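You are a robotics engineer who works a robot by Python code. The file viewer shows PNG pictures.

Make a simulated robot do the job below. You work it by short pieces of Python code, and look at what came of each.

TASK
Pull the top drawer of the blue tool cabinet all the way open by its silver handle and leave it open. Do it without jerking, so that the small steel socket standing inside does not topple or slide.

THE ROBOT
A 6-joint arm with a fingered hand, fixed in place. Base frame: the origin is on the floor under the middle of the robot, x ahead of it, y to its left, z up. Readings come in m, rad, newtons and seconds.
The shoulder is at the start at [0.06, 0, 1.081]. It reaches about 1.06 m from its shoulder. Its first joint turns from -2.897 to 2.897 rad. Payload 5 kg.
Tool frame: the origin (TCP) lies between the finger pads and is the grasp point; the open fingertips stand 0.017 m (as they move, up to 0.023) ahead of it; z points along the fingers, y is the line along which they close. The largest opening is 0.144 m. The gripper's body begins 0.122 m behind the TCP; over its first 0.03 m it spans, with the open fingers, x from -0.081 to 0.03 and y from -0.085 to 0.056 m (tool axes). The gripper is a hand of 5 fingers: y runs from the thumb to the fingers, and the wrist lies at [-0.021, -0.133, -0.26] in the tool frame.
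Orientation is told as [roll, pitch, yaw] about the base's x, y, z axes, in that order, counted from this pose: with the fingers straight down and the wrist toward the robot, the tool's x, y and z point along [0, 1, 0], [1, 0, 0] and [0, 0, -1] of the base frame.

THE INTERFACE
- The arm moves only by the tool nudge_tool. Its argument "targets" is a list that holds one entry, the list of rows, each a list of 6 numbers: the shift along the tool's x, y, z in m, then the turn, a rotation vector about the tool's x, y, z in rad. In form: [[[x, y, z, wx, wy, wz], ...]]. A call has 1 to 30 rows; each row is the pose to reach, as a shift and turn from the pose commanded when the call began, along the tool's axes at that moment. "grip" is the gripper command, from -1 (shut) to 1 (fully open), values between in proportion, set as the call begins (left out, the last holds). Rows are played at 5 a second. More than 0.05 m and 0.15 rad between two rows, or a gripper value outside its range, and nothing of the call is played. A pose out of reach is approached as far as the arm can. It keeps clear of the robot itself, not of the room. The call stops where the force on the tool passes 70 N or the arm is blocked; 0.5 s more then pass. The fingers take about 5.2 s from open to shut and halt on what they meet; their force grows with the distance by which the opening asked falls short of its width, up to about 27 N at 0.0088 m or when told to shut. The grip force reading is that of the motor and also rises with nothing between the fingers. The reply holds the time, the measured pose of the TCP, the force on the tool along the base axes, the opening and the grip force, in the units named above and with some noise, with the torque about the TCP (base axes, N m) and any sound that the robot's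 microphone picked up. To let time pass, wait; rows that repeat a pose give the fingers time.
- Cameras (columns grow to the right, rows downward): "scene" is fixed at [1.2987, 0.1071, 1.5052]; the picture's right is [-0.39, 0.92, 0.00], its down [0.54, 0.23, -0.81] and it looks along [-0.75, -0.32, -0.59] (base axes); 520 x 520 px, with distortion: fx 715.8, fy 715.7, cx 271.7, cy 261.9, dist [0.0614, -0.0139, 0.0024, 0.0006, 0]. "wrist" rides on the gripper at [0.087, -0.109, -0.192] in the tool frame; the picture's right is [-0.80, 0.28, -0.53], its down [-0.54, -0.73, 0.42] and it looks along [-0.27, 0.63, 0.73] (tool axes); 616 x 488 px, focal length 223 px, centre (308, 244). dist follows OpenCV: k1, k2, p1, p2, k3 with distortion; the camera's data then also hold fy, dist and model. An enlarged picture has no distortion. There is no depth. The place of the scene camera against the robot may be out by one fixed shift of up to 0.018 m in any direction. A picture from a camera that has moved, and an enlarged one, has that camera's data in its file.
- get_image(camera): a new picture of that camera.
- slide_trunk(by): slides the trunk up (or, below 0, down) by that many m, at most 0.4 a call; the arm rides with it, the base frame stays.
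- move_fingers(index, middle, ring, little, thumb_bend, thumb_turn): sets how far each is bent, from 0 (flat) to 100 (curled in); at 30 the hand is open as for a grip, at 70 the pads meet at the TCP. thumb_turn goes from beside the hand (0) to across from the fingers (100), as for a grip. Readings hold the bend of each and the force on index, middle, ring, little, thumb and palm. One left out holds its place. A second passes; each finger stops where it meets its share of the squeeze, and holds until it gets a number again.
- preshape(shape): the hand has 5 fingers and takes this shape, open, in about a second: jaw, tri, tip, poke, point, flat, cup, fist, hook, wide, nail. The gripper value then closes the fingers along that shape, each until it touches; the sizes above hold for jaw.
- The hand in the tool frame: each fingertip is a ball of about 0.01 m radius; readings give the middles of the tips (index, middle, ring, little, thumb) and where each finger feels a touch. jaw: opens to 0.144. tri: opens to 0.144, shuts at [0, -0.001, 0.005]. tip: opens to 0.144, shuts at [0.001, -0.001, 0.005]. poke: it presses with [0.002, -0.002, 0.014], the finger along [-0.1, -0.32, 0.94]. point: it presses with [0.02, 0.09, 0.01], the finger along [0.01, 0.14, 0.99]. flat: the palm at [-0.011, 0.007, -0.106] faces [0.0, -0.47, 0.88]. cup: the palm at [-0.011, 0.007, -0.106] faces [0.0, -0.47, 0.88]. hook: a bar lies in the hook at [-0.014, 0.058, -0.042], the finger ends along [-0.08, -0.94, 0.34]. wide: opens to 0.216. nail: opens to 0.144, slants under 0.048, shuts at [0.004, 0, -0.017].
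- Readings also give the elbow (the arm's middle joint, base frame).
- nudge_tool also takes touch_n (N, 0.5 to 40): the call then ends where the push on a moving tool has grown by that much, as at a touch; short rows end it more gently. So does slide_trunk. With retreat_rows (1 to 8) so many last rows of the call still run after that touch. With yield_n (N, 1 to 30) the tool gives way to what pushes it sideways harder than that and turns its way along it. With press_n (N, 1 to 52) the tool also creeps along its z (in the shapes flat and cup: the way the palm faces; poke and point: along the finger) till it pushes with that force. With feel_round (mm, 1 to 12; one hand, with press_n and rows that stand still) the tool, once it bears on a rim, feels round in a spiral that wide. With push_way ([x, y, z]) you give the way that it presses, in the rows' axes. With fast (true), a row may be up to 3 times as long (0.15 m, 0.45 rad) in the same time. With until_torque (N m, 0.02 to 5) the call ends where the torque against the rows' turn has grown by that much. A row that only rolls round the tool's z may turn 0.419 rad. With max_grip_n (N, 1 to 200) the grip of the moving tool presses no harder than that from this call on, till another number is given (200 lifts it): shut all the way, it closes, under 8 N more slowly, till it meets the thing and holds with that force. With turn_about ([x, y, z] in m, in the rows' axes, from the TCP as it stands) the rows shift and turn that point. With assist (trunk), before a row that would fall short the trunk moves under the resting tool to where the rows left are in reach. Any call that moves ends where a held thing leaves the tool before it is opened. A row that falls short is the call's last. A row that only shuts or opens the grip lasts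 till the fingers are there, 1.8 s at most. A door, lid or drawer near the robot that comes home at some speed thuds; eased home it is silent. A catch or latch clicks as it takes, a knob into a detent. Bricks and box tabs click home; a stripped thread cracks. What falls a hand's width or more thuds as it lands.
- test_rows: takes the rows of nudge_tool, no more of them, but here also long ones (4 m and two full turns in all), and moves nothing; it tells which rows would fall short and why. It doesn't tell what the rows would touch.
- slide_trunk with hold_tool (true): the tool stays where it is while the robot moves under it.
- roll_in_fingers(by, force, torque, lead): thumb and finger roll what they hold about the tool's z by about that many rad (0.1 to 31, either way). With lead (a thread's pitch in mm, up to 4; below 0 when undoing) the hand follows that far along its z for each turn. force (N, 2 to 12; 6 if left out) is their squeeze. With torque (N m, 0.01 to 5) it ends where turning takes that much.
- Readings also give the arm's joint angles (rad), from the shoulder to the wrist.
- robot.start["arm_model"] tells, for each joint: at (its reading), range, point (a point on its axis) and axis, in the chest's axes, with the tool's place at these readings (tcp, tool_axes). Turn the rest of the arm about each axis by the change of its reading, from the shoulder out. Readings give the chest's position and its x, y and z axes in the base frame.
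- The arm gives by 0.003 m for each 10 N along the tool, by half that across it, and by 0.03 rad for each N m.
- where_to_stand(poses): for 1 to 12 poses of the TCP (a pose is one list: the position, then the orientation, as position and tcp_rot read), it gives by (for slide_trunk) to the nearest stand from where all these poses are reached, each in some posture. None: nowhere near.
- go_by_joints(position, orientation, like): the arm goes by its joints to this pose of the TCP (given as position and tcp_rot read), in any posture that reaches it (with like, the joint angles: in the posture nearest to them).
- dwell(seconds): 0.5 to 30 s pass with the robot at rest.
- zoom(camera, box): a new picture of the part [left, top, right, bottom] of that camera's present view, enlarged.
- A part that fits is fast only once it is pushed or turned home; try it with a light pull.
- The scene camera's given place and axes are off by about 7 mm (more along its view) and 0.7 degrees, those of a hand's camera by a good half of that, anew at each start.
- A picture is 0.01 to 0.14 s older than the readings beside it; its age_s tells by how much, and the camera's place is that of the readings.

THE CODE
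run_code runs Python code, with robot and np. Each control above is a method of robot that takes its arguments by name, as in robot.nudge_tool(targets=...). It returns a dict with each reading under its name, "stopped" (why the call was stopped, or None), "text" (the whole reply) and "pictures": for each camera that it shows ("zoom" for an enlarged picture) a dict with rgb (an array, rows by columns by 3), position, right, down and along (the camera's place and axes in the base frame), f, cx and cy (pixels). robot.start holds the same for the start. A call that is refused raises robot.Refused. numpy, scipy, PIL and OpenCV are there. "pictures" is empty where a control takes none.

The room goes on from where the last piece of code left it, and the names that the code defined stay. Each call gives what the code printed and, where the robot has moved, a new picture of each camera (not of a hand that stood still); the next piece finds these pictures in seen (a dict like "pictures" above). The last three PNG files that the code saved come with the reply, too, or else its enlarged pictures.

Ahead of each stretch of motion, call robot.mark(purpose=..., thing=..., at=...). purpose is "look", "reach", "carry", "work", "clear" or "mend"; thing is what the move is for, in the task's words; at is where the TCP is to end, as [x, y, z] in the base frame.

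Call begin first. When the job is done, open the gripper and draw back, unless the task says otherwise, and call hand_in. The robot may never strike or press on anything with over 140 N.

Request:
begin()

```text
The code runs in /workdir/runs/start0.
time_s: 0.0
position: [0.4394, -0.4397, 1.0669]
tcp_rot: [0.001, 0.001, -0.001]
wrist_force: [-0.5, -0.1, 0.2]
moment: [0.03, -0.04, 0.0]
finger_gap: 0.1437
grip_force: 0.0
shape: jaw
bend: [30.0, 30.0, 30.0, 30.0, 30.0, 97.0]
finger forces: [0.0, 0.0, 0.0, 0.0, 0.1, 0.1]
fingertips: [[0.0092, 0.0805, 0.0048], [-0.0157, 0.0812, 0.0061], [-0.0389, 0.0831, 0.0], [-0.0614, 0.0802, -0.0252], [0.0006, -0.0827, 0.0029]]
joint angles: [1.082, 0.232, 0.0, 1.649, 0.333, 1.211, -1.702]
elbow: [0.1161, -0.1073, 1.417]
trunk travel left (down, up): [-0.49, 0.1]
chest position: [0.0001, -0.0018, 1.0814]
chest axes: [[1.0, 0.0004, -0.0004], [-0.0004, 1.0, 0.0008], [0.0004, -0.0008, 1.0]]
at 0 s; pictures: scene, wrist
```

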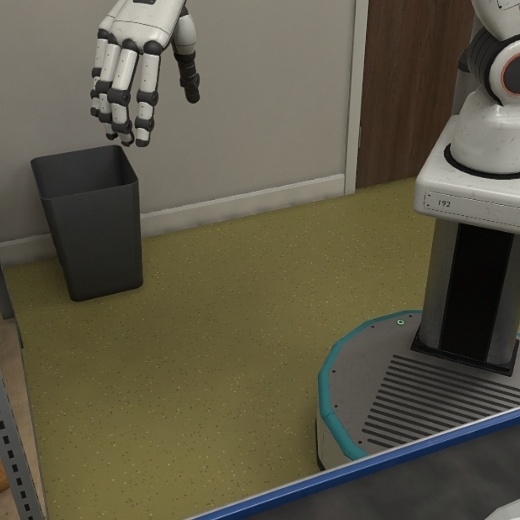

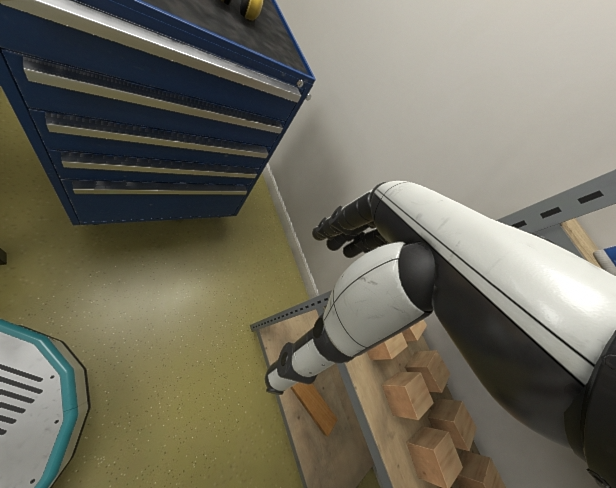

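```python
s=robot.start
for k,v in s.items():
    if k not in('pictures','text'): print(k,v)
for c,p in s['pictures'].items():
    print(c,{k:v for k,v in p.items() if k!='rgb'})
z1=robot.zoom(camera='wrist',box=[0,0,330,260])
z2=robot.zoom(camera='wrist',box=[200,20,330,150])
z3=robot.zoom(camera='scene',box=[160,340,520,520])
```

```text
stopped None
time_s 0.0
position [0.4394, -0.4397, 1.0669]
tcp_rot [0.001, 0.001, -0.001]
wrist_force [-0.5, -0.1, 0.2]
moment [0.03, -0.04, 0.0]
finger_gap 0.1437
grip_force 0.0
shape jaw
bend [30.0, 30.0, 30.0, 30.0, 30.0, 97.0]
finger forces [0.0, 0.0, 0.0, 0.0, 0.1, 0.1]
fingertips [[0.0092, 0.0805, 0.0048], [-0.0157, 0.0812, 0.0061], [-0.0389, 0.0831, 0.0], [-0.0614, 0.0802, -0.0252], [0.0006, -0.0827, 0.0029]]
joint angles [1.082, 0.232, 0.0, 1.649, 0.333, 1.211, -1.702]
elbow [0.1161, -0.1073, 1.417]
trunk travel left (down, up) [-0.49, 0.1]
chest position [0.0001, -0.0018, 1.0814]
chest axes [[1.0, 0.0004, -0.0004], [-0.0004, 1.0, 0.0008], [0.0004, -0.0008, 1.0]]
arm_model {'at': [1.08141, 0.2323, 0.0, 1.64951, 0.33406, 1.21178, -1.70135], 'range': [[-2.86234, 2.86234], [-1.46608, 2.05949], [0.0, 0.0], [0.03491, 2.56563], [-2.86234, 2.86234], [-2.86234, 2.86234], [-3.00197, 3.00197]], 'point': [[0.0596, 0.0008, -0.1714], [0.0596, 0.0009, 0.0003], [0.071, -0.0206, 0.1036], [0.1156, -0.1043, 0.3356], [0.18, -0.2252, 0.3328], [0.3049, -0.4597, 0.2477], [0.3471, -0.4597, 0.1918]], 'axis': [[0.0004, -0.0008, -1.0], [0.8826, 0.4702, 0.0], [0.0, 0.0, 0.0], [0.8826, 0.4702, 0.0], [0.4477, -0.8405, -0.3051], [0.9867, -0.1122, 0.1178], [0.6022, -0.0005, -0.7984]], 'slides': [False, False, False, False, False, False, False], 'tcp': [0.4383, -0.4385, -0.0125], 'tool_axes': [[-0.0004, 1.0, -0.0009], [1.0, 0.0004, 0.0004], [0.0004, -0.0009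, -1.0]]}
scene {'position': array([1.2987, 0.1071, 1.5052]), 'right': array([-0.3913,  0.9203,  0.    ]), 'down': array([ 0.5399,  0.2296, -0.8098]), 'along': array([-0.7453, -0.3169, -0.5866]), 'f': 715.8, 'cx': 271.7, 'cy': 261.9, 'fy': 715.7, 'dist': array([ 0.0614, -0.0139,  0.0024,  0.0006,  0.    ]), 'model': 'radial', 'age_s': 0.03}
wrist {'position': array([ 0.3302, -0.3524,  1.2586]), 'right': array([ 0.2851, -0.7962,  0.5338]), 'down': array([-0.7257, -0.5431, -0.4225]), 'along': array([ 0.6261, -0.2668, -0.7326]), 'f': 222.9, 'cx': 308.0, 'cy': 244.0, 'age_s': 0.049}
at 0 s; pictures: 002_zoom.png, 003_zoom.png, 004_zoom.png
```

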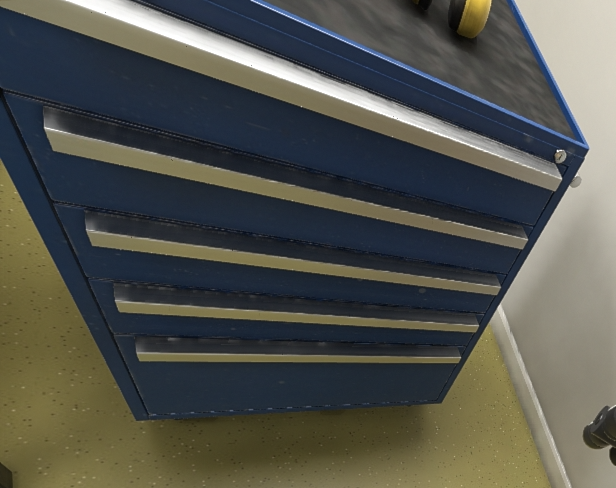

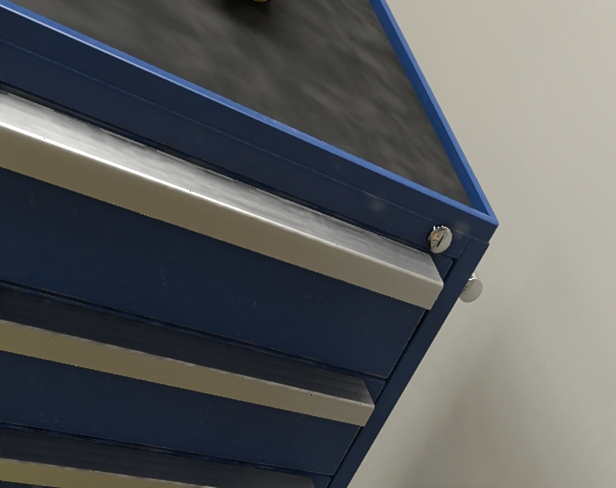

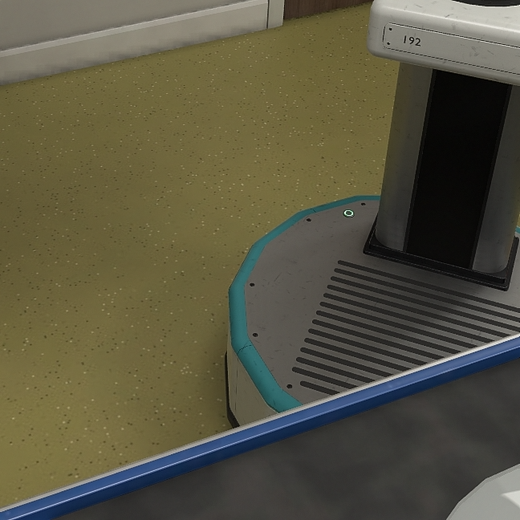

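```python
za=robot.zoom(camera='wrist',box=[262,62,332,118])
zb=robot.zoom(camera='wrist',box=[0,35,90,107])
zc=robot.zoom(camera='wrist',box=[0,0,130,103])
for z in (za,zb,zc): print({k:v for k,v in z['pictures']['zoom'].items() if k!='rgb'}, z['pictures']['zoom']['rgb'].shape)
```

```text
{'position': array([ 0.3302, -0.3524,  1.2586]), 'right': array([ 0.2851, -0.7962,  0.5338]), 'down': array([-0.7257, -0.5431, -0.4225]), 'along': array([ 0.6261, -0.2668, -0.7326]), 'f': 1942.1, 'cx': 403.9, 'cy': 1586.0, 'age_s': 0.049} (488, 616, 3)
{'position': array([ 0.3302, -0.3524,  1.2586]), 'right': array([ 0.2851, -0.7962,  0.5338]), 'down': array([-0.7257, -0.5431, -0.4225]), 'along': array([ 0.6261, -0.2668, -0.7326]), 'f': 1510.5, 'cx': 2087.6, 'cy': 1416.6, 'age_s': 0.049} (488, 616, 3)
{'position': array([ 0.3302, -0.3524,  1.2586]), 'right': array([ 0.2851, -0.7962,  0.5338]), 'down': array([-0.7257, -0.5431, -0.4225]), 'along': array([ 0.6261, -0.2668, -0.7326]), 'f': 1055.9, 'cx': 1459.3, 'cy': 1156.0, 'age_s': 0.049} (488, 616, 3)
at 0 s; pictures: 005_zoom.png, 006_zoom.png, 007_zoom.png
```

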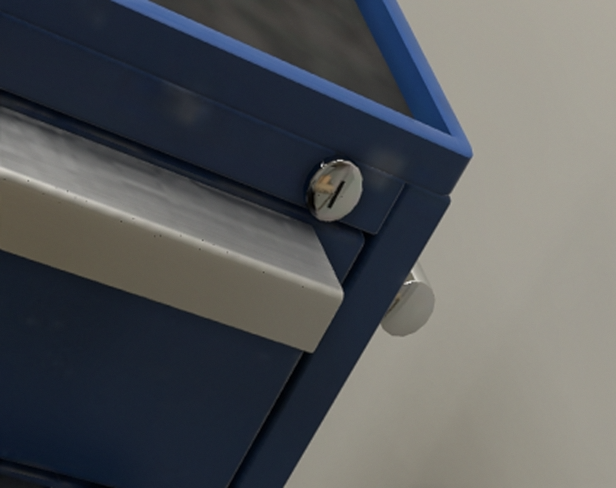

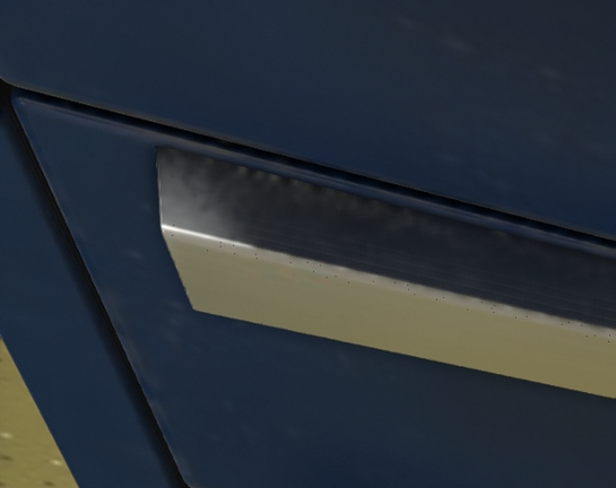

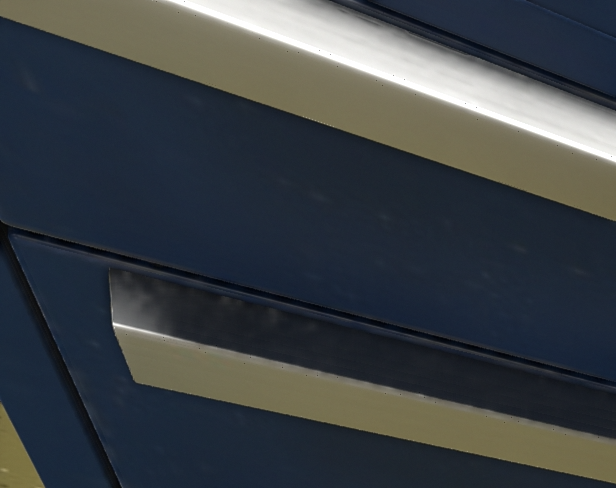

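```python
sa=robot.zoom(camera='scene',box=[180,460,240,520])
sb=robot.zoom(camera='scene',box=[460,390,520,450])
for z in (sa,sb): print({k:v for k,v in z['pictures']['zoom'].items() if k!='rgb'}, z['pictures']['zoom']['rgb'].shape)
```

```text
{'position': array([1.2987, 0.1071, 1.5052]), 'right': array([-0.3913,  0.9203,  0.    ]), 'down': array([ 0.5399,  0.2296, -0.8098]), 'along': array([-0.7453, -0.3169, -0.5866]), 'f': 6233.7, 'cx': 793.7, 'cy': -1708.6, 'age_s': 0.03} (520, 520, 3)
{'position': array([1.2987, 0.1071, 1.5052]), 'right': array([-0.3913,  0.9203,  0.    ]), 'down': array([ 0.5399,  0.2296, -0.8098]), 'along': array([-0.7453, -0.3169, -0.5866]), 'f': 6260.1, 'cx': -1629.9, 'cy': -1107.3, 'age_s': 0.03} (520, 520, 3)
at 0 s; pictures: 008_zoom.png, 009_zoom.png
```

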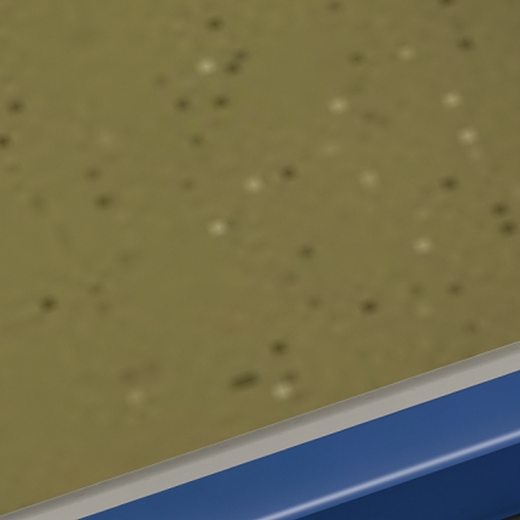

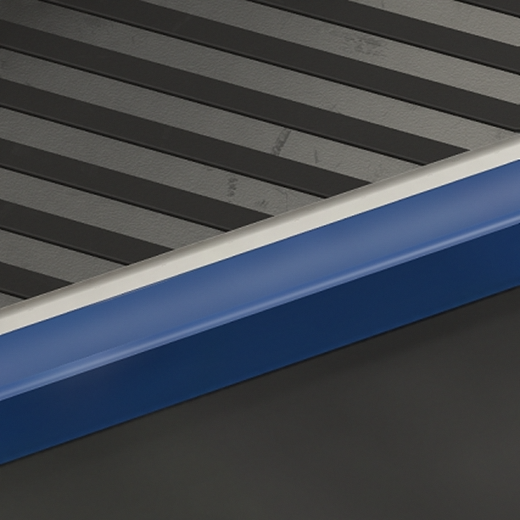

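```python
np.set_printoptions(precision=4,suppress=True)
def ray(p,u,v):
    d=p['along']+p['right']*(u-p['cx'])/p['f']+p['down']*(v-p['cy'])/p['f']
    return d/np.linalg.norm(d)
def proj(p,X):
    d=np.array(X)-p['position']; z=d@p['along']
    return np.array([p['cx']+p['f']*(d@p['right'])/z,p['cy']+p['f']*(d@p['down'])/z])
Z=lambda z:z['pictures']['zoom']
W0=s['pictures']['wrist']; S0=s['pictures']['scene']
def plane(r1,r2,o):
    n=np.cross(r1,r2); n/=np.linalg.norm(n); return n,n@o
def hit(p,u,v,pl):
    r=ray(p,u,v); t=(pl[1]-pl[0]@p['position'])/(pl[0]@r); return p['position']+t*r
ph=plane(ray(Z(sa),0,515),ray(Z(sb),520,131),S0['position'])
pr=plane(ray(Z(sa),78,520),ray(Z(sb),520,160),S0['position'])
print('handle edge',hit(Z(za),343,293,ph),hit(Z(za),0,171,ph),hit(Z(zc),616,165,ph),hit(Z(zc),170,0,ph))
print('rim',hit(Z(za),472,154,pr),hit(Z(za),115,0,pr),hit(Z(z2),0,11,pr),hit(Z(z1),250,0,pr))
fl=(np.array([0,0,1.]),0)
print('scene plane dirs',np.cross(ph[0],[0,0,1]),np.cross(pr[0],[0,0,1]))
pw=plane(ray(Z(za),343,293),ray(Z(zc),170,0),W0['position']); print(np.cross(pw[0],[0,0,1]))
for h in (0,0.05,0.1,0.15):
    print(h,hit(Z(z1),137,420,(fl[0],h)),hit(Z(z1),442,402,(fl[0],h)))
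```

```text
handle edge [ 1.1087 -0.2677  0.9274] [ 1.0099 -0.1697  0.9262] [0.8045 0.0337 0.9236] [0.7195 0.1194 0.924 ]
rim [ 1.1656 -0.277   0.9716] [ 1.0574 -0.1699  0.9699] [ 0.8951 -0.0101  0.9666] [0.8371 0.0495 0.968 ]
scene plane dirs [ 0.5809 -0.5827  0.    ] [ 0.5821 -0.5848  0.    ]
[ 0.345  -0.3354  0.    ]
0 [0.7182 0.2653 0.    ] [ 1.2619 -0.2673  0.    ]
0.05 [0.7028 0.2408 0.05  ] [ 1.2249 -0.2707  0.05  ]
0.1 [0.6873 0.2163 0.1   ] [ 1.1879 -0.274   0.1   ]
0.15 [0.6719 0.1917 0.15  ] [ 1.1509 -0.2774  0.15  ]
at 0 s; pictures: none, as the robot has not moved
```

```python
a=np.radians(-45.0); e=np.array([np.cos(a),np.sin(a),0]); n=np.array([e[1],-e[0],0]); up=np.array([0,0,1.])
print(e,n)
C=lambda X:np.array([X@e,X@n,X[2]])
P=hit(Z(za),343,293,ph); print('front top corner',C(P))
pf=(n,n@P); pt=(up,P[2])
print('lip bottom',C(hit(Z(za),313,352,pf)),C(hit(Z(za),0,249,pf)),C(hit(Z(zc),616,222,pf)),C(hit(Z(zc),0,16,pf)))
print('front top',C(hit(Z(zc),616,165,pf)),C(hit(Z(zc),170,0,pf)))
B=hit(Z(za),312,224,pt);print('back top',C(B),C(hit(Z(za),0,106,pt)),C(hit(Z(zc),616,110,pt)),C(hit(Z(zc),330,0,pt)))
pd=(n,n@B)
print('drawer top right',C(hit(Z(za),364,233,pd)),'bottom right',C(hit(Z(z2),386,378,pd)),'bottom left',C(hit(Z(zc),5,224,pd)))
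print('2nd handle left: back',C(hit(Z(zb),157,148,pd)),'front',C(hit(Z(zb),162,228,pf)),'bottom',C(hit(Z(zb),194,309,pf)))
print('2nd handle right',C(hit(Z(z2),366,379,pd)),C(hit(Z(z2),374,404,pf)),C(hit(Z(z2),362,426,pf)))
print('cab bottom',C(hit(Z(z1),137,420,pd)),C(hit(Z(z1),442,402,pd)))
print('lock',C(hit(Z(za),335,190,pd)))
```

```text
[ 0.7071 -0.7071  0.    ] [-0.7071 -0.7071  0.    ]
front top corner [ 0.9733 -0.5947  0.9274]
lip bottom [ 0.9745 -0.5947  0.9036] [ 0.8445 -0.5947  0.9023] [ 0.5443 -0.5947  0.8999] [ 0.3813 -0.5947  0.8991]
front top [ 0.5452 -0.5947  0.9225] [ 0.4241 -0.5947  0.9232]
back top [ 0.9747 -0.6303  0.9274] [ 0.845  -0.6274  0.9274] [ 0.5492 -0.6246  0.9274] [ 0.4649 -0.6234  0.9274]
drawer top right [ 0.9968 -0.6303  0.9313] bottom right [ 0.9973 -0.6303  0.8052] bottom left [ 0.3539 -0.6303  0.8004]
2nd handle left: back [ 0.3783 -0.6303  0.7926] front [ 0.3788 -0.5947  0.7943] bottom [ 0.3787 -0.5947  0.7703]
2nd handle right [ 0.9774 -0.6303  0.7987] [ 0.9715 -0.5947  0.8008] [ 0.9718 -0.5947  0.7741]
cab bottom [ 0.3351 -0.6303  0.1153] [ 1.0205 -0.6303  0.1278]
lock [ 0.9765 -0.6303  0.9413]
at 0 s; pictures: none, as the robot has not moved
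```

```python
from scipy.spatial.transform import Rotation as R, Slerp
from scipy.optimize import least_squares
am=s['arm_model']; q0=np.array(am['at']); pts=np.array(am['point']); axs=np.array(am['axis']); rng=np.array(am['range'])
ch=np.array(s['chest position']); chR=np.array(s['chest axes']).T
R0=np.array([[0,1,0],[1,0,0],[0,0,-1.]]).T
def fk(q,full=False):
    Rm=np.eye(3); t=np.zeros(3); out=[]
    for i in range(7):
        out.append(ch+chR@(Rm@pts[i]+t))
        if np.linalg.norm(axs[i])<.5: continue
        Ri=R.from_rotvec(axs[i]/np.linalg.norm(axs[i])*(q[i]-q0[i])).as_matrix()
        t=Rm@(pts[i]-Ri@pts[i])+t; Rm=Rm@Ri
    p=ch+chR@(Rm@np.array(am['tcp'])+t); M=chR@Rm@np.array(am['tool_axes']).T
    return (p,M,np.array(out)) if full else (p,M)
idx=[0,1,3,4,5,6]
def ik(p,M,qs):
    def f(x):
        q=qs.copy(); q[idx]=x; pp,MM=fk(q)
        return np.r_[pp-p,0.3*R.from_matrix(MM@M.T).as_rotvec()]
    r=least_squares(f,np.clip(qs[idx],rng[idx,0]+1e-4,rng[idx,1]-1e-4),bounds=(rng[idx,0],rng[idx,1])); q=qs.copy(); q[idx]=r.x
    return q,np.linalg.norm(r.fun)
def rot2M(rpy): return R.from_euler('xyz',rpy).as_matrix()@R0
def M2rot(M): return R.from_matrix(M@R0.T).as_euler('xyz')
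Bf=lambda ee,nn,z: ee*e+nn*n+z*up
def ori(sign,tilt):
    z=-n*np.cos(tilt)-up*np.sin(tilt); y=sign*(up*np.cos(tilt)-n*np.sin(tilt)); return np.array([np.cross(y,z),y,z]).T
p0=np.array(s['position']); M0=rot2M(s['tcp_rot'])
for name,M in (('A0',ori(1,0)),('A15',ori(1,.26)),('B0',ori(-1,0)),('B-10',ori(-1,-.17))):
  rv=R.from_matrix(M@M0.T).as_rotvec(); ang=np.linalg.norm(rv)
  for rvv in ([rv] if name[0]=='A' else [rv,rv*(ang-2*np.pi)/ang]):
    print(name,M2rot(M),np.linalg.norm(rvv))
    q=q0.copy(); pre=Bf(.676,-.48,.913); worst=0
    for t in np.linspace(0,1,25):
        q,er=ik(p0+(pre-p0)*t,R.from_rotvec(rvv*t).as_matrix()@M0,q); worst=max(worst,er)
    print('  pre',q,round(worst,4))
    for nn in (-.61,-.5,-.4,-.3,-.2,-.1):
        q,er=ik(Bf(.676,nn,.913),M,q); J=fk(q,True)[2]; print('  ',nn,q,round(er,4),'elbow',C(J[3]),'wrist',C(J[5]))
```

```text
solution.py:74: UserWarning: Gimbal lock detected. Setting third angle to zero since it is not possible to uniquely determine all angles.
A0 [ 0.7854 -1.5708  0.    ] 1.7186344287486208
  pre [ 0.5201  1.7417  0.      0.4553  1.4393  2.2275 -3.002 ] 0.0359
   -0.61 [ 0.3447  1.8554  0.      0.2054  1.751   1.8497 -2.8084] 0.0114 elbow [ 0.3398 -0.1819  0.9448] wrist [ 0.6839 -0.3443  0.7863]
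   -0.5 [ 0.4915  1.9678  0.      0.0349  1.6021  2.0124 -2.7496] 0.0126 elbow [ 0.3405 -0.1318  0.9089] wrist [ 0.7128 -0.2447  0.7727]
   -0.4 [ 0.6329  1.9784  0.      0.0349  1.4242  2.2286 -2.7974] 0.0272 elbow [ 0.3484 -0.0887  0.9056] wrist [ 0.7314 -0.1477  0.7653]
   -0.3 [ 0.78    1.981   0.      0.0349  1.2319  2.4426 -2.8643] 0.0324 elbow [ 0.3516 -0.0434  0.9048] wrist [ 0.7387 -0.0457  0.7634]
   -0.2 [ 0.9301  1.9764  0.      0.0349  1.0171  2.664  -2.9606] 0.0278 elbow [0.3492 0.0029 0.9062] wrist [0.733  0.0587 0.7667]
   -0.1 [ 1.0777  1.962   0.      0.0349  0.8489  2.8215 -3.002 ] 0.017 elbow [0.3417 0.0482 0.9107] wrist [0.715  0.1604 0.7767]
A15 [ 0.     -1.3108  0.7854] 1.498676339293495
  pre [ 0.5575  1.4066  0.      0.9018  1.2968  2.0575 -3.002 ] 0.0135
   -0.61 [ 0.3782  1.5353  0.      0.6486  1.559   1.7944 -2.848 ] 0.0 elbow [ 0.3686 -0.1823  1.0551] wrist [ 0.6973 -0.3242  0.8511]
   -0.5 [ 0.5287  1.4102  0.      0.8976  1.3375  2.0275 -3.002 ] 0.0079 elbow [ 0.3865 -0.132   1.0996] wrist [ 0.7058 -0.2159  0.8528]
   -0.4 [ 0.6735  1.4033  0.      0.8966  1.1388  2.1747 -3.002 ] 0.0274 elbow [ 0.3958 -0.0814  1.1021] wrist [ 0.7258 -0.1186  0.858 ]
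   -0.3 [ 0.8187  1.4433  0.      0.8108  0.9517  2.3296 -3.002 ] 0.0418 elbow [ 0.3984 -0.0299  1.0879] wrist [ 0.7412 -0.0187  0.8592]
   -0.2 [ 0.9617  1.7427  0.      0.291   0.7691  2.612  -3.002 ] 0.0459 elbow [0.3793 0.0182 0.9826] wrist [0.758  0.0855 0.8345]
   -0.1 [ 1.1092  1.8725  0.      0.0349  0.6345  2.7866 -2.9973] 0.0264 elbow [0.352  0.062  0.9392] wrist [0.7315 0.1892 0.8407]
B0 [2.3562 1.5708 0.    ] 2.59192544904082
  pre [0.5025 0.8754 0.     1.3886 0.8615 1.1503 0.7812] 0.0
   -0.61 [0.3193 1.0076 0.     1.1408 0.8839 1.0404 1.0192] 0.0 elbow [ 0.3286 -0.1855  1.2375] wrist [ 0.6547 -0.3497  1.0462]
   -0.5 [0.4727 0.8903 0.     1.3607 0.8725 1.1305 0.8128] 0.0 elbow [ 0.3278 -0.1339  1.2738] wrist [ 0.6547 -0.2397  1.0462]
   -0.4 [0.6268 0.8325 0.     1.4688 0.7963 1.2371 0.6682] 0.0 elbow [ 0.3271 -0.0872  1.2908] wrist [ 0.6547 -0.1397  1.0462]
   -0.3 [0.7889 0.8141 0.     1.5031 0.6794 1.3603 0.5491] 0.0 elbow [ 0.3268 -0.0407  1.2961] wrist [ 0.6547 -0.0397  1.0462]
   -0.2 [0.9508 0.8339 0.     1.4662 0.5371 1.5    0.4459] 0.0 elbow [0.3271 0.0057 1.2904] wrist [0.6546 0.0603 1.0462]
   -0.1 [1.1045 0.8932 0.     1.3553 0.3799 1.6613 0.3508] 0.0 elbow [0.3278 0.0524 1.273 ] wrist [0.6546 0.1603 1.0462]
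B0 [2.3562 1.5708 0.    ] 3.691259858138767
  pre [ 0.5025  0.8752  0.      1.3887 -1.653  -1.1503 -1.7333] 0.2015
   -0.61 [ 0.3193  1.0074  0.      1.141  -1.6995 -1.0403 -1.5645] 0.0 elbow [ 0.3285 -0.1855  1.2375] wrist [ 0.6546 -0.3498  1.0463]
   -0.5 [ 0.4727  0.8901  0.      1.3608 -1.6546 -1.1305 -1.7145] 0.0 elbow [ 0.3277 -0.1339  1.2739] wrist [ 0.6546 -0.2398  1.0463]
   -0.4 [ 0.6268  0.8323  0.      1.4689 -1.6612 -1.2371 -1.7895] 0.0 elbow [ 0.3271 -0.0872  1.2909] wrist [ 0.6546 -0.1398  1.0463]
   -0.3 [ 0.7889  0.8139  0.      1.5032 -1.6933 -1.3603 -1.8236] 0.0 elbow [ 0.3268 -0.0407  1.2961] wrist [ 0.6546 -0.0398  1.0463]
   -0.2 [ 0.9508  0.8337  0.      1.4663 -1.7323 -1.5    -1.8237] 0.0 elbow [0.3271 0.0057 1.2905] wrist [0.6546 0.0602 1.0463]
   -0.1 [ 1.1045  0.893   0.      1.3554 -1.7596 -1.6613 -1.7888] 0.0 elbow [0.3277 0.0524 1.273 ] wrist [0.6546 0.1602 1.0463]
B-10 [-3.1416  1.4008  0.7854] 2.6415072461024427
  pre [0.5311 0.9458 0.     1.3922 1.0211 1.2604 0.5671] 0.0
   -0.61 [0.3441 1.0621 0.     1.1654 1.1073 1.1144 0.7726] 0.0 elbow [ 0.3393 -0.1818  1.2198] wrist [ 0.6547 -0.3309  1.0003]
   -0.5 [0.5007 0.9586 0.     1.3672 1.0409 1.2368 0.5937] 0.0 elbow [ 0.3422 -0.1294  1.2529] wrist [ 0.6547 -0.2209  1.0003]
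   -0.4 [0.6569 0.9105 0.     1.4615 0.9249 1.358  0.4736] 0.0 elbow [ 0.3436 -0.0806  1.2677] wrist [ 0.6546 -0.1209  1.0003]
   -0.3 [0.8196 0.8999 0.     1.4825 0.7764 1.4887 0.3779] 0.0 elbow [ 0.344  -0.0314  1.2709] wrist [ 0.6546 -0.0209  1.0003]
   -0.2 [0.9805 0.9257 0.     1.4318 0.6092 1.6339 0.2966] 0.0 elbow [0.3432 0.0176 1.2631] wrist [0.6546 0.0791 1.0003]
   -0.1 [1.1319 0.9904 0.     1.305  0.4314 1.8027 0.2209] 0.0 elbow [0.3412 0.066  1.2429] wrist [0.6546 0.1791 1.0003]
B-10 [-3.1416  1.4008  0.7854] 3.6416780610771435
  pre [ 0.5311  0.9457  0.      1.3923 -1.4208 -1.2604 -1.8749] 0.2102
   -0.61 [ 0.3441  1.062   0.      1.1656 -1.43   -1.1144 -1.765 ] 0.0 elbow [ 0.3393 -0.1818  1.2198] wrist [ 0.6546 -0.331   1.0004]
   -0.5 [ 0.5007  0.9584  0.      1.3673 -1.4169 -1.2368 -1.8642] 0.0 elbow [ 0.3421 -0.1293  1.253 ] wrist [ 0.6546 -0.221   1.0004]
   -0.4 [ 0.6569  0.9104  0.      1.4616 -1.4494 -1.358  -1.9007] 0.0 elbow [ 0.3436 -0.0806  1.2678] wrist [ 0.6546 -0.121   1.0004]
   -0.3 [ 0.8196  0.8997  0.      1.4826 -1.5017 -1.4888 -1.9002] 0.0 elbow [ 0.344  -0.0314  1.271 ] wrist [ 0.6546 -0.021   1.0004]
   -0.2 [ 0.9805  0.9255  0.      1.4319 -1.5533 -1.634  -1.866 ] 0.0 elbow [0.3431 0.0176 1.2632] wrist [0.6546 0.079  1.0004]
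   -0.1 [ 1.132   0.9902  0.      1.3052 -1.583  -1.8027 -1.7934] 0.0 elbow [0.3412 0.066  1.243 ] wrist [0.6546 0.179  1.0004]
at 0 s; pictures: none, as the robot has not moved
```

```python
h1=robot.zoom(camera='scene',box=[60,0,220,160])
h2=robot.zoom(camera='wrist',box=[250,170,520,400])
h3=robot.zoom(camera='wrist',box=[30,100,150,205])
```

```text
at 0 s; pictures: 010_zoom.png, 011_zoom.png, 012_zoom.png
```

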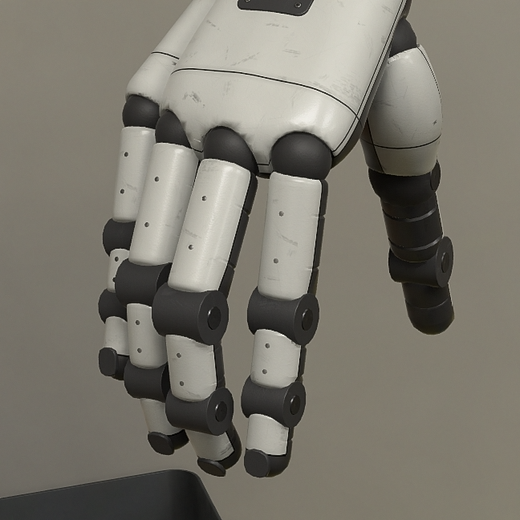

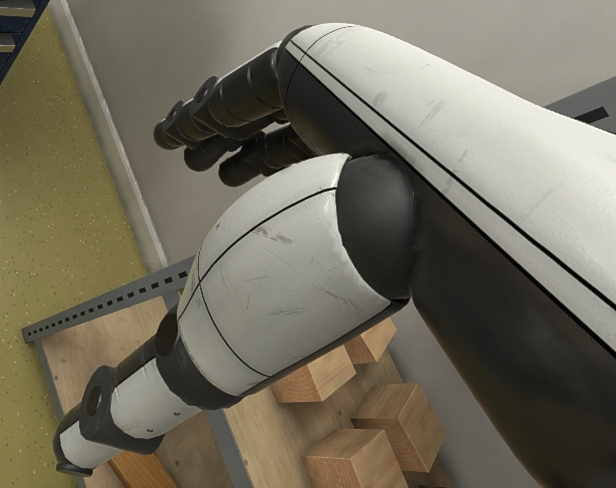

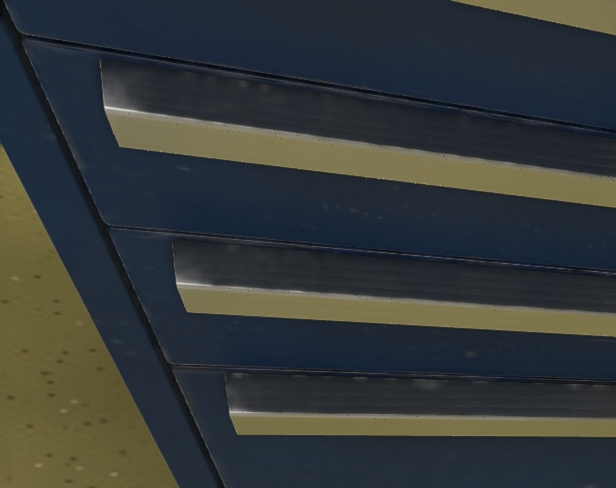

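```python
MB=ori(-1,0)
cmd_p=p0.copy(); cmd_M=M0.copy()
def rows_to(ps,Ms):
    return [list(map(float,np.r_[cmd_M.T@(p-cmd_p),R.from_matrix(cmd_M.T@M).as_rotvec()])) for p,M in zip(ps,Ms)]
def show(r):
    print(r['text']); print('C pos',C(np.array(r['position'])),'C force',C(np.array(r['wrist_force'])))
pre=Bf(.685,-.52,.913)
rv=R.from_matrix(MB@M0.T).as_rotvec()
ts=np.arange(1,31)/30; ss=3*ts**2-2*ts**3
rows=rows_to([p0+(pre-p0)*t for t in ss],[R.from_rotvec(rv*t).as_matrix()@M0 for t in ss])
t=robot.test_rows(targets=[rows]); print(t['text'])
```

```text
every row is in reach
fingertips at the last pose, as now bent (base frame): [[0.861, -0.119, 0.833], [0.844, -0.101, 0.832], [0.824, -0.089, 0.831], [0.79, -0.091, 0.834], [0.853, -0.114, 0.997]]
at 0 s; pictures: scene, wrist
```

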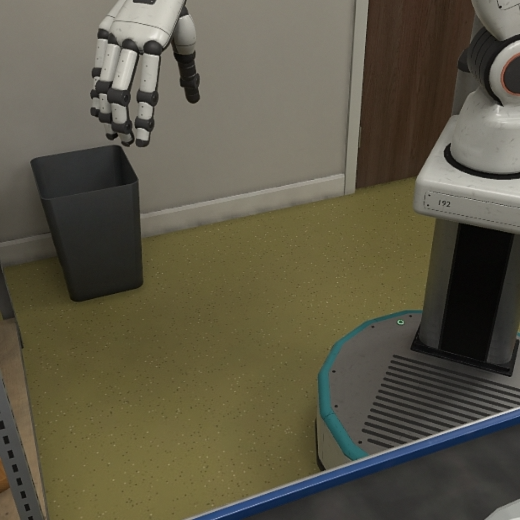

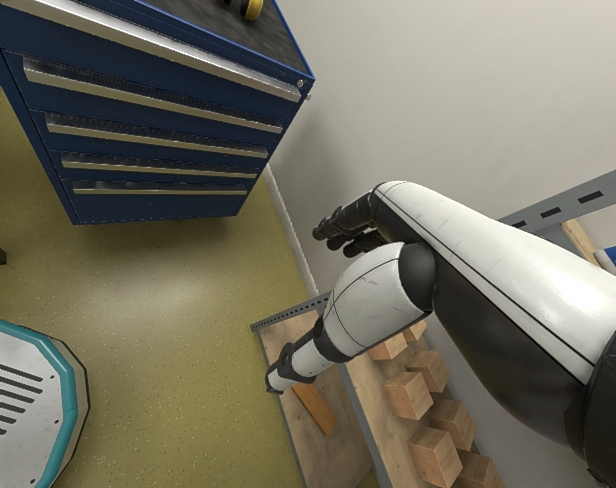

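```python
robot.mark(purpose='reach',thing='silver handle of the top drawer',at=list(map(float,pre)))
r=robot.nudge_tool(targets=[rows],grip=-0.15); show(r)
cmd_p=pre.copy(); cmd_M=MB.copy()
r1=r; W1=r['pictures']['wrist']; S1=r['pictures']['scene']
print({k:v for k,v in W1.items() if k!='rgb'})
print(R.from_matrix(MB.T@rot2M(r['tcp_rot'])).as_rotvec())
```

```text
time_s: 7.0
position: [0.8515, -0.1159, 0.9152]
tcp_rot: [1.606, 1.568, -0.743]
wrist_force: [-0.7, 0.2, 0.4]
moment: [-0.02, -0.01, -0.01]
finger_gap: 0.062
grip_force: 0.2
shape: jaw
bend: [53.0, 53.0, 53.0, 53.0, 52.0, 100.0]
finger forces: [0.1, 0.0, 0.1, 0.1, 0.0, 0.1]
fingertips: [[0.0076, 0.0398, 0.0048], [-0.0152, 0.0407, 0.0054], [-0.0397, 0.0412, 0.0002], [-0.0598, 0.0443, -0.017], [0.0, -0.042, 0.0038]]
joint angles: [0.449, 0.916, 0.0, 1.3, 0.862, 1.127, 0.853]
elbow: [0.336, -0.1329, 1.262]
joints allow a turn about the tool's z of: [0.873, -3.142]
trunk travel left (down, up): [-0.49, 0.1]
chest position: [0.0019, -0.0003, 1.0811]
chest axes: [[1.0, 0.0, -0.0016], [0.0, 1.0, 0.0004], [0.0016, -0.0004, 1.0]]
C pos [ 0.6841 -0.5201  0.9152] C force [-0.6364  0.3536  0.4   ]
Traceback (most recent call last):
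  File "code9", line 4, in <module>
    r1=r; W1=r['pictures']['wrist']; S1=r['pictures']['scene']
             ~~~~~~~~~~~~~^^^^^^^^^
KeyError: 'wrist'
at 7 s; pictures: scene, wrist
```

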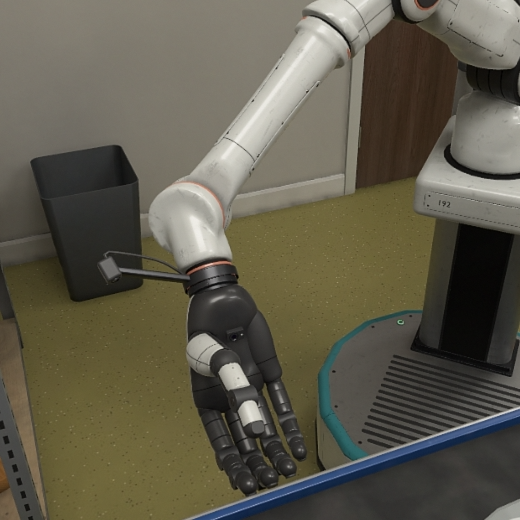

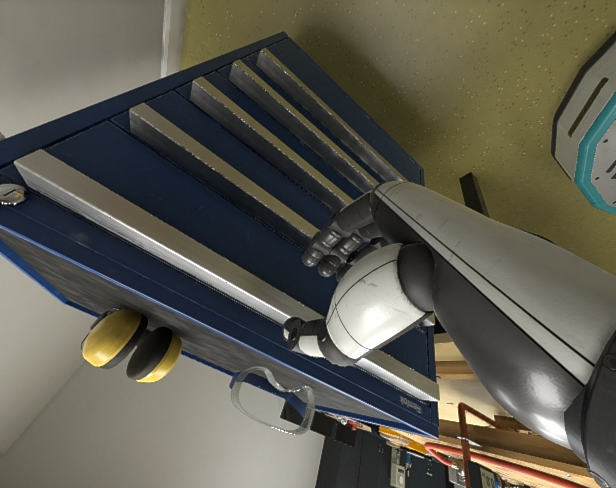

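```python
r1=r; W1=seen['wrist']; S1=seen['scene']
print({k:v for k,v in W1.items() if k!='rgb'})
print(R.from_matrix(MB.T@rot2M(r['tcp_rot'])).as_rotvec())
wa=robot.zoom(camera='wrist',box=[0,90,170,225])
wb=robot.zoom(camera='wrist',box=[360,360,466,444])
sc=robot.zoom(camera='scene',box=[200,390,330,520])
```

```text
{'position': array([ 0.7771, -0.3116,  1.0248]), 'right': array([-0.9408,  0.1786, -0.2881]), 'down': array([-0.0915,  0.6846,  0.7233]), 'along': array([ 0.3263,  0.7068, -0.6277]), 'f': 222.9, 'cx': 308.0, 'cy': 244.0, 'age_s': 0.042}
[ 0.0001 -0.0072 -0.0028]
at 7 s; pictures: 017_zoom.png, 018_zoom.png, 019_zoom.png
```

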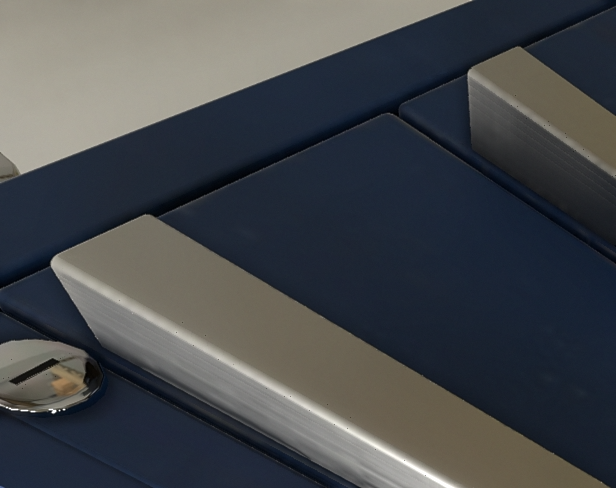

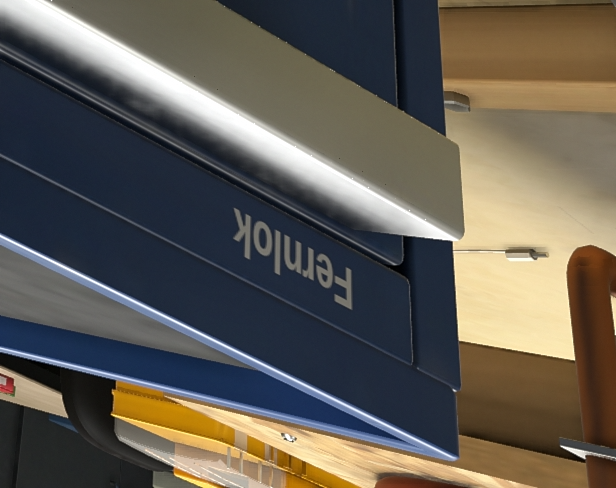

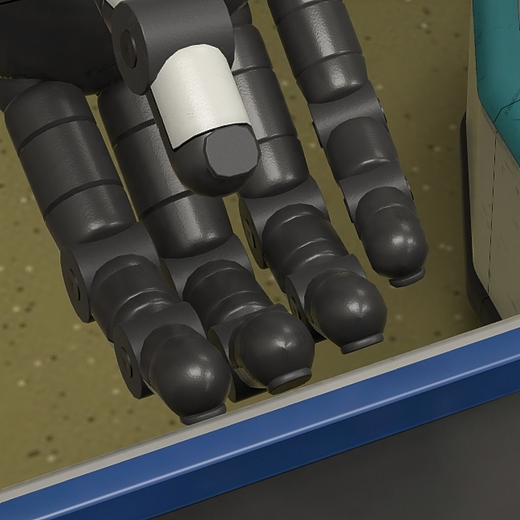

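```python
wc=robot.zoom(camera='wrist',box=[260,230,410,350])
wd=robot.zoom(camera='wrist',box=[175,20,305,123])
we=robot.zoom(camera='wrist',box=[350,130,450,210])
pp=np.array(r1['position']); MM=rot2M(r1['tcp_rot'])
for t in r1['fingertips']:
    X=pp+MM@np.array(t); print(proj(Z(wc),X),proj(Z(sc),X))
for t in s['fingertips']:
    X=p0+M0@np.array(t); print(proj(Z(h2),X),proj(Z(h1),X))
```

```text
[195.7299 116.4723] [153.7157 320.797 ]
[257.6875 155.9357] [233.9459 298.3706]
[332.87   191.2125] [310.2366 257.6796]
[425.5422 198.7622] [352.4213 197.7553]
[121.8958 405.5021] [172.7136  99.9381]
[163.6042 136.7264] [248.0673 423.1253]
[194.3873 159.3252] [198.3884 416.7333]
[229.6231 173.2216] [148.9346 396.609 ]
[285.4748 180.2805] [100.9189 331.704 ]
[ 73.7018 442.4867] [411.5307 280.4275]
at 7 s; pictures: 020_zoom.png, 021_zoom.png, 022_zoom.png
```

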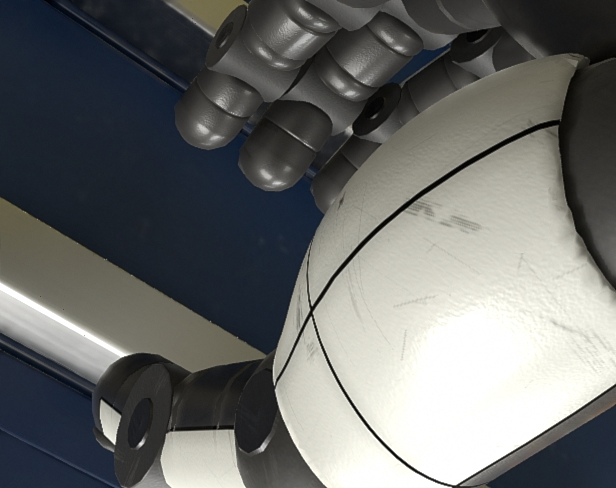

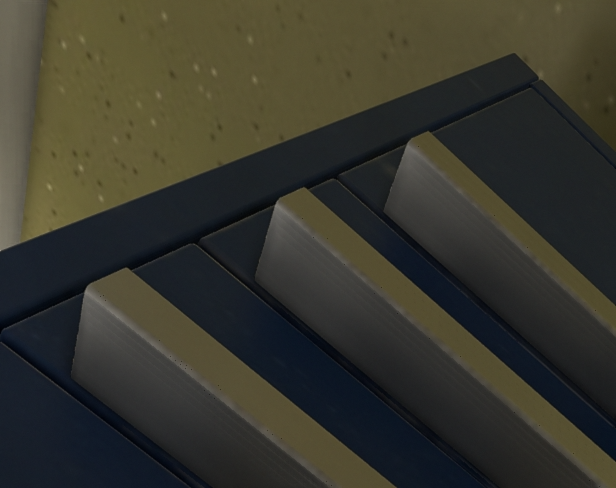

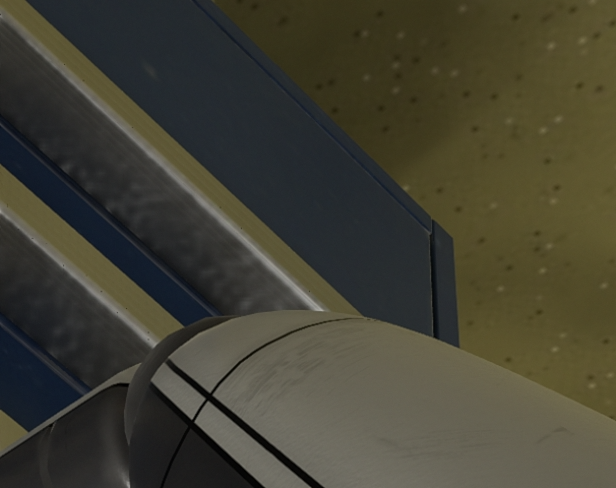

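```python
names='yaw eL eR nF nB hl z1 z2 z3 z4 z5 cL cR cn cz rL rR rn rz'.split()
x0=np.array([-.785,.378,.974,-.595,-.63,.024,.925,.797,.67,.52,.36,.335,1.02,-.63,.12,.335,1.02,-.628,.97])
def cam(p,d):
    A=np.array([p['right'],p['down'],p['along']]).T; A2=A@R.from_rotvec(d[3:]).as_matrix()
    q=dict(p); q['position']=p['position']+A@d[:3]; q['right'],q['down'],q['along']=A2.T; return q
obs=[(za,343,293,'eR nF z1'),(za,313,352,'eR nF z1-'),(za,312,224,'eR nB z1'),(za,472,154,'rR rn rz'),
(zb,157,148,'eL nB z2'),(zb,162,228,'eL nF z2'),(zb,194,309,'eL nF z2-'),
(z2,366,379,'eR nB z2'),(z2,374,404,'eR nF z2'),(z2,362,426,'eR nF z2-'),
(h3,100,58,'eL nB z3'),(h3,104,106,'eL nF z3'),(h3,119,146,'eL nF z3-'),
(h3,173,239,'eL nB z4'),(h3,177,283,'eL nF z4'),(h3,188,312,'eL nF z4-'),
(h3,225,373,'eL nB z5'),(h3,229,412,'eL nF z5'),(h3,237,434,'eL nF z5-'),
(z1,137,420,'cL cn cz'),(z1,442,402,'cR cn cz'),
(wa,50,260,'eR nF z1'),(wa,149,213,'eR nF z1-'),(wa,102,346,'eR nB z1'),
(wa,468,68,'eR nF z2'),(wa,519,46,'eR nF z2-'),(wa,472,150,'eR nB z2'),
(wb,464,240,'eL nF z1'),(wb,459,144,'eL nF z1-'),(wb,352,230,'eL nB z1'),(wb,458,460,'rL rn rz'),
(wd,86,286,'eR nF z3'),(wd,128,267,'eR nF z3-'),(wd,71,376,'eR nB z3'),
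(wd,277,199,'eR nF z4'),(wd,304,187,'eR nF z4-'),(wd,255,279,'eR nB z4'),
(wd,409,139,'eR nF z5'),(wd,428,131,'eR nF z5-'),(wd,384,210,'eR nB z5'),
(wd,515,53,'cR cn cz'),(we,453,238,'cL cn cz')]
tip1=[pp+MM@np.array(t) for t in r1['fingertips']]; tip0=[p0+M0@np.array(t) for t in s['fingertips']]
tw=[(wc,206,119,tip1[0]),(wc,270,160,tip1[1]),(h2,169,137,tip0[0]),(h2,199,158,tip0[1]),(h2,234,173,tip0[2])]
tsn=[(sc,191,378,tip1[0]),(sc,274,349,tip1[1]),(sc,349,309,tip1[2]),(sc,394,248,tip1[3]),(sc,218,155,tip1[4]),(h1,268,455,tip0[0]),(h1,217,451,tip0[1]),(h1,168,432,tip0[2]),(h1,432,312,tip0[4])]
lines=[(sa,0,515,'nF z1'),(sa,520,341,'nF z1'),(sb,0,307,'nF z1'),(sb,520,131,'nF z1'),(sa,78,520,'rn rz'),(sa,520,371,'rn rz'),(sb,0,336,'rn rz'),(sb,520,160,'rn rz')]
def res(x):
    v=dict(zip(names,x)); dw=x[19:25]; ds=x[25:31]; d0=x[31:37]
    ee=np.array([np.cos(v['yaw']),np.sin(v['yaw']),0]); nn=np.array([ee[1],-ee[0],0]); o=[]
    for z,u,w,k in obs:
        a,b,c=k.split(); X=v[a]*ee+v[b]*nn+up*(v[c.rstrip('-')]-(v['hl'] if c[-1]=='-' else 0))
        p=cam(Z(z),dw+(d0 if Z(z)['position'][0]<.5 else 0)); o+=list((proj(p,X)-[u,w])*223/p['f']/0.4)
    for z,u,w,X in tw: p=cam(Z(z),dw); o+=list((proj(p,X)-[u,w])*223/p['f']/0.8)
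    for z,u,w,X in tsn: p=cam(Z(z),ds); o+=list((proj(p,X)-[u,w])*716/p['f']/1.2)
    for z,u,w,k in lines:
        b,c=k.split(); p=cam(Z(z),ds); o.append((hit(p,u,w,(up,v[c]))@nn-v[b]+0.001)/0.001)
    return np.r_[o,dw/([.004]*3+[.007]*3),ds/([.008]*3+[.012]*3),d0/([.001]*3+[.002]*3)]
f=least_squares(res,np.r_[x0,np.zeros(18)],loss='soft_l1'); sd=np.sqrt(np.diag(np.linalg.inv(f.jac.T@f.jac)))
V=dict(zip(names,f.x))
for k,a_,b_ in zip(names,f.x,sd): print(k,round(a_,4),round(b_,4))
print(f.x[19:],np.sqrt(np.mean(f.fun**2)),np.abs(f.fun).max(),np.degrees(V['yaw']))
e=np.array([np.cos(V['yaw']),np.sin(V['yaw']),0]); n=np.array([e[1],-e[0],0]); print('tcp',C(pp),'cmd',C(cmd_p))
```

```text
yaw -0.7863 0.0024
eL 0.3796 0.0018
eR 0.9581 0.0018
nF -0.576 0.0017
nB -0.6093 0.0017
hl 0.0232 0.0003
z1 0.9277 0.0007
z2 0.802 0.0008
z3 0.6762 0.0011
z4 0.5503 0.0015
z5 0.4244 0.002
cL 0.3331 0.0028
cR 1.0049 0.0031
cn -0.6093 0.003
cz 0.1341 0.0063
rL 0.3361 0.0024
rR 1.0039 0.0024
rn -0.6093 0.0018
rz 0.9698 0.0009
[-0.0028 -0.0033 -0.0004 -0.0118 -0.0015 -0.0012 -0.009  -0.0039  0.0058
  0.0106 -0.0013  0.0031 -0.0003  0.0003  0.0002 -0.0009  0.0001 -0.0007] 0.532263489690424 2.0345647554710498 -45.05383320181668
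tcp [ 0.6836 -0.5208  0.9152] cmd [ 0.6845 -0.5206  0.913 ]
at 7 s; pictures: none, as the robot has not moved
```

```python
MB=ori(-1,0)
g=Bf(.681,-.5885,.918)
ts=np.arange(1,15)/14; ss=3*ts**2-2*ts**3
rows=rows_to([cmd_p+(g-cmd_p)*t for t in ss],[MB]*len(ss))
robot.mark(purpose='reach',thing='silver handle of the top drawer',at=list(map(float,g)))
r=robot.nudge_tool(targets=[rows],grip=-0.35,touch_n=4); show(r)
if not r['stopped']: cmd_p=g.copy(); cmd_M=MB.copy()
z=robot.zoom(camera='wrist',box=[230,220,420,370])
```

```text
time_s: 10.7
position: [0.8976, -0.0653, 0.9196]
tcp_rot: [1.248, 1.568, -1.112]
wrist_force: [-0.3, 0.7, 0.6]
moment: [0.02, -0.03, -0.04]
finger_gap: 0.0461
grip_force: 0.2
shape: jaw
bend: [57.0, 57.0, 57.0, 57.0, 56.0, 100.0]
finger forces: [0.1, 0.0, 0.1, 0.1, 0.0, 0.0]
fingertips: [[0.0079, 0.0331, 0.0061], [-0.0162, 0.0325, 0.0059], [-0.0389, 0.0336, -0.0003], [-0.0599, 0.0381, -0.017], [0.0, -0.0348, 0.0036]]
joint angles: [0.353, 0.969, 0.0, 1.187, 0.876, 1.063, 0.984]
elbow: [0.3533, -0.1066, 1.2491]
joints allow a turn about the tool's z of: [0.698, -2.967]
trunk travel left (down, up): [-0.49, 0.1]
chest position: [0.0021, -0.0001, 1.0811]
chest axes: [[1.0, 0.0, -0.0018], [0.0, 1.0, 0.0002], [0.0018, -0.0002, 1.0]]
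C pos [ 0.6803 -0.5892  0.9196] C force [-0.7074 -0.2822  0.6   ]
at 11 s; pictures: scene, wrist, 024_zoom.png
```

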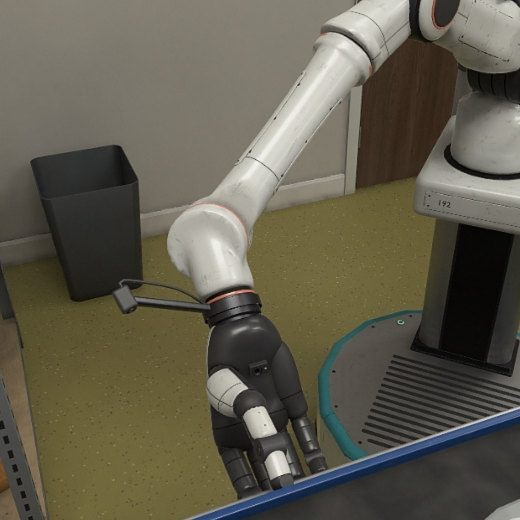

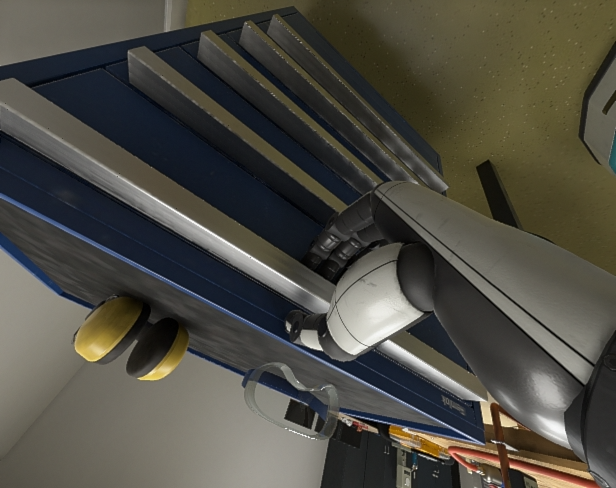

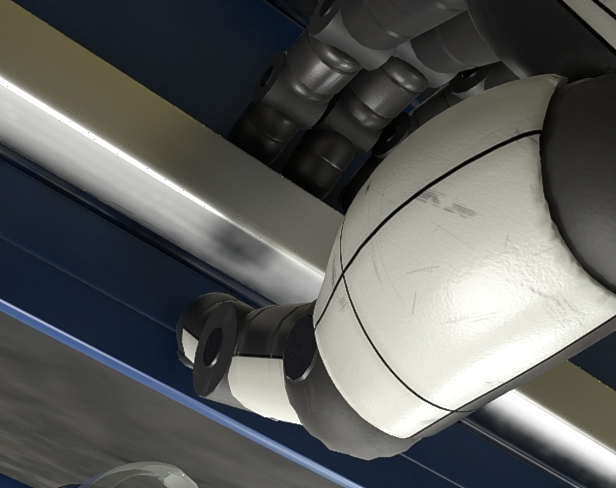

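```python
W2=seen['wrist']; S2=seen['scene']; r2=r
robot.mark(purpose='reach',thing='silver handle of the top drawer',at=list(map(float,g)))
r=robot.nudge_tool(targets=[[[0,0,0,0,0,0]]],grip=-1); show(r)
z=robot.zoom(camera='wrist',box=[230,220,420,370])
```

```text
time_s: 12.6
position: [0.8969, -0.0655, 0.9201]
tcp_rot: [2.119, 1.557, -0.235]
wrist_force: [1.5, 0.7, -0.4]
mean force: [0.09, 0.29, -0.07]
moment: [0.09, -0.54, 0.3]
finger_gap: 0.0081
grip_force: 26.7
shape: jaw
bend: [68.0, 70.0, 66.0, 66.0, 67.0, 100.0]
finger forces: [14.9, 5.2, 2.4, 7.5, 24.7, 0.0]
fingertips: [[0.0085, 0.0149, 0.0067], [-0.0144, 0.0091, 0.0049], [-0.0389, 0.0169, -0.0005], [-0.0609, 0.0201, -0.0168], [0.0006, -0.0156, 0.004]]
touch: [[0.0103, 0.0148, -0.0095], [-0.0161, 0.0164, -0.0092], [-0.0392, 0.0157, -0.0092], [-0.061, 0.0145, -0.0134], [0.0002, -0.0083, 0.0041]]
joint angles: [0.353, 0.972, 0.0, 1.187, 0.885, 1.065, 0.965]
elbow: [0.3531, -0.1085, 1.2476]
joints allow a turn about the tool's z of: [0.698, -2.967]
trunk travel left (down, up): [-0.49, 0.1]
chest position: [0.0023, 0.0, 1.0811]
chest axes: [[1.0, 0.0002, -0.002], [-0.0002, 1.0, 0.0001], [0.002, -0.0001, 1.0]]
C pos [ 0.68   -0.5885  0.9201] C force [ 0.5642 -1.5562 -0.4   ]
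at 13 s; pictures: scene, wrist, 027_zoom.png
```

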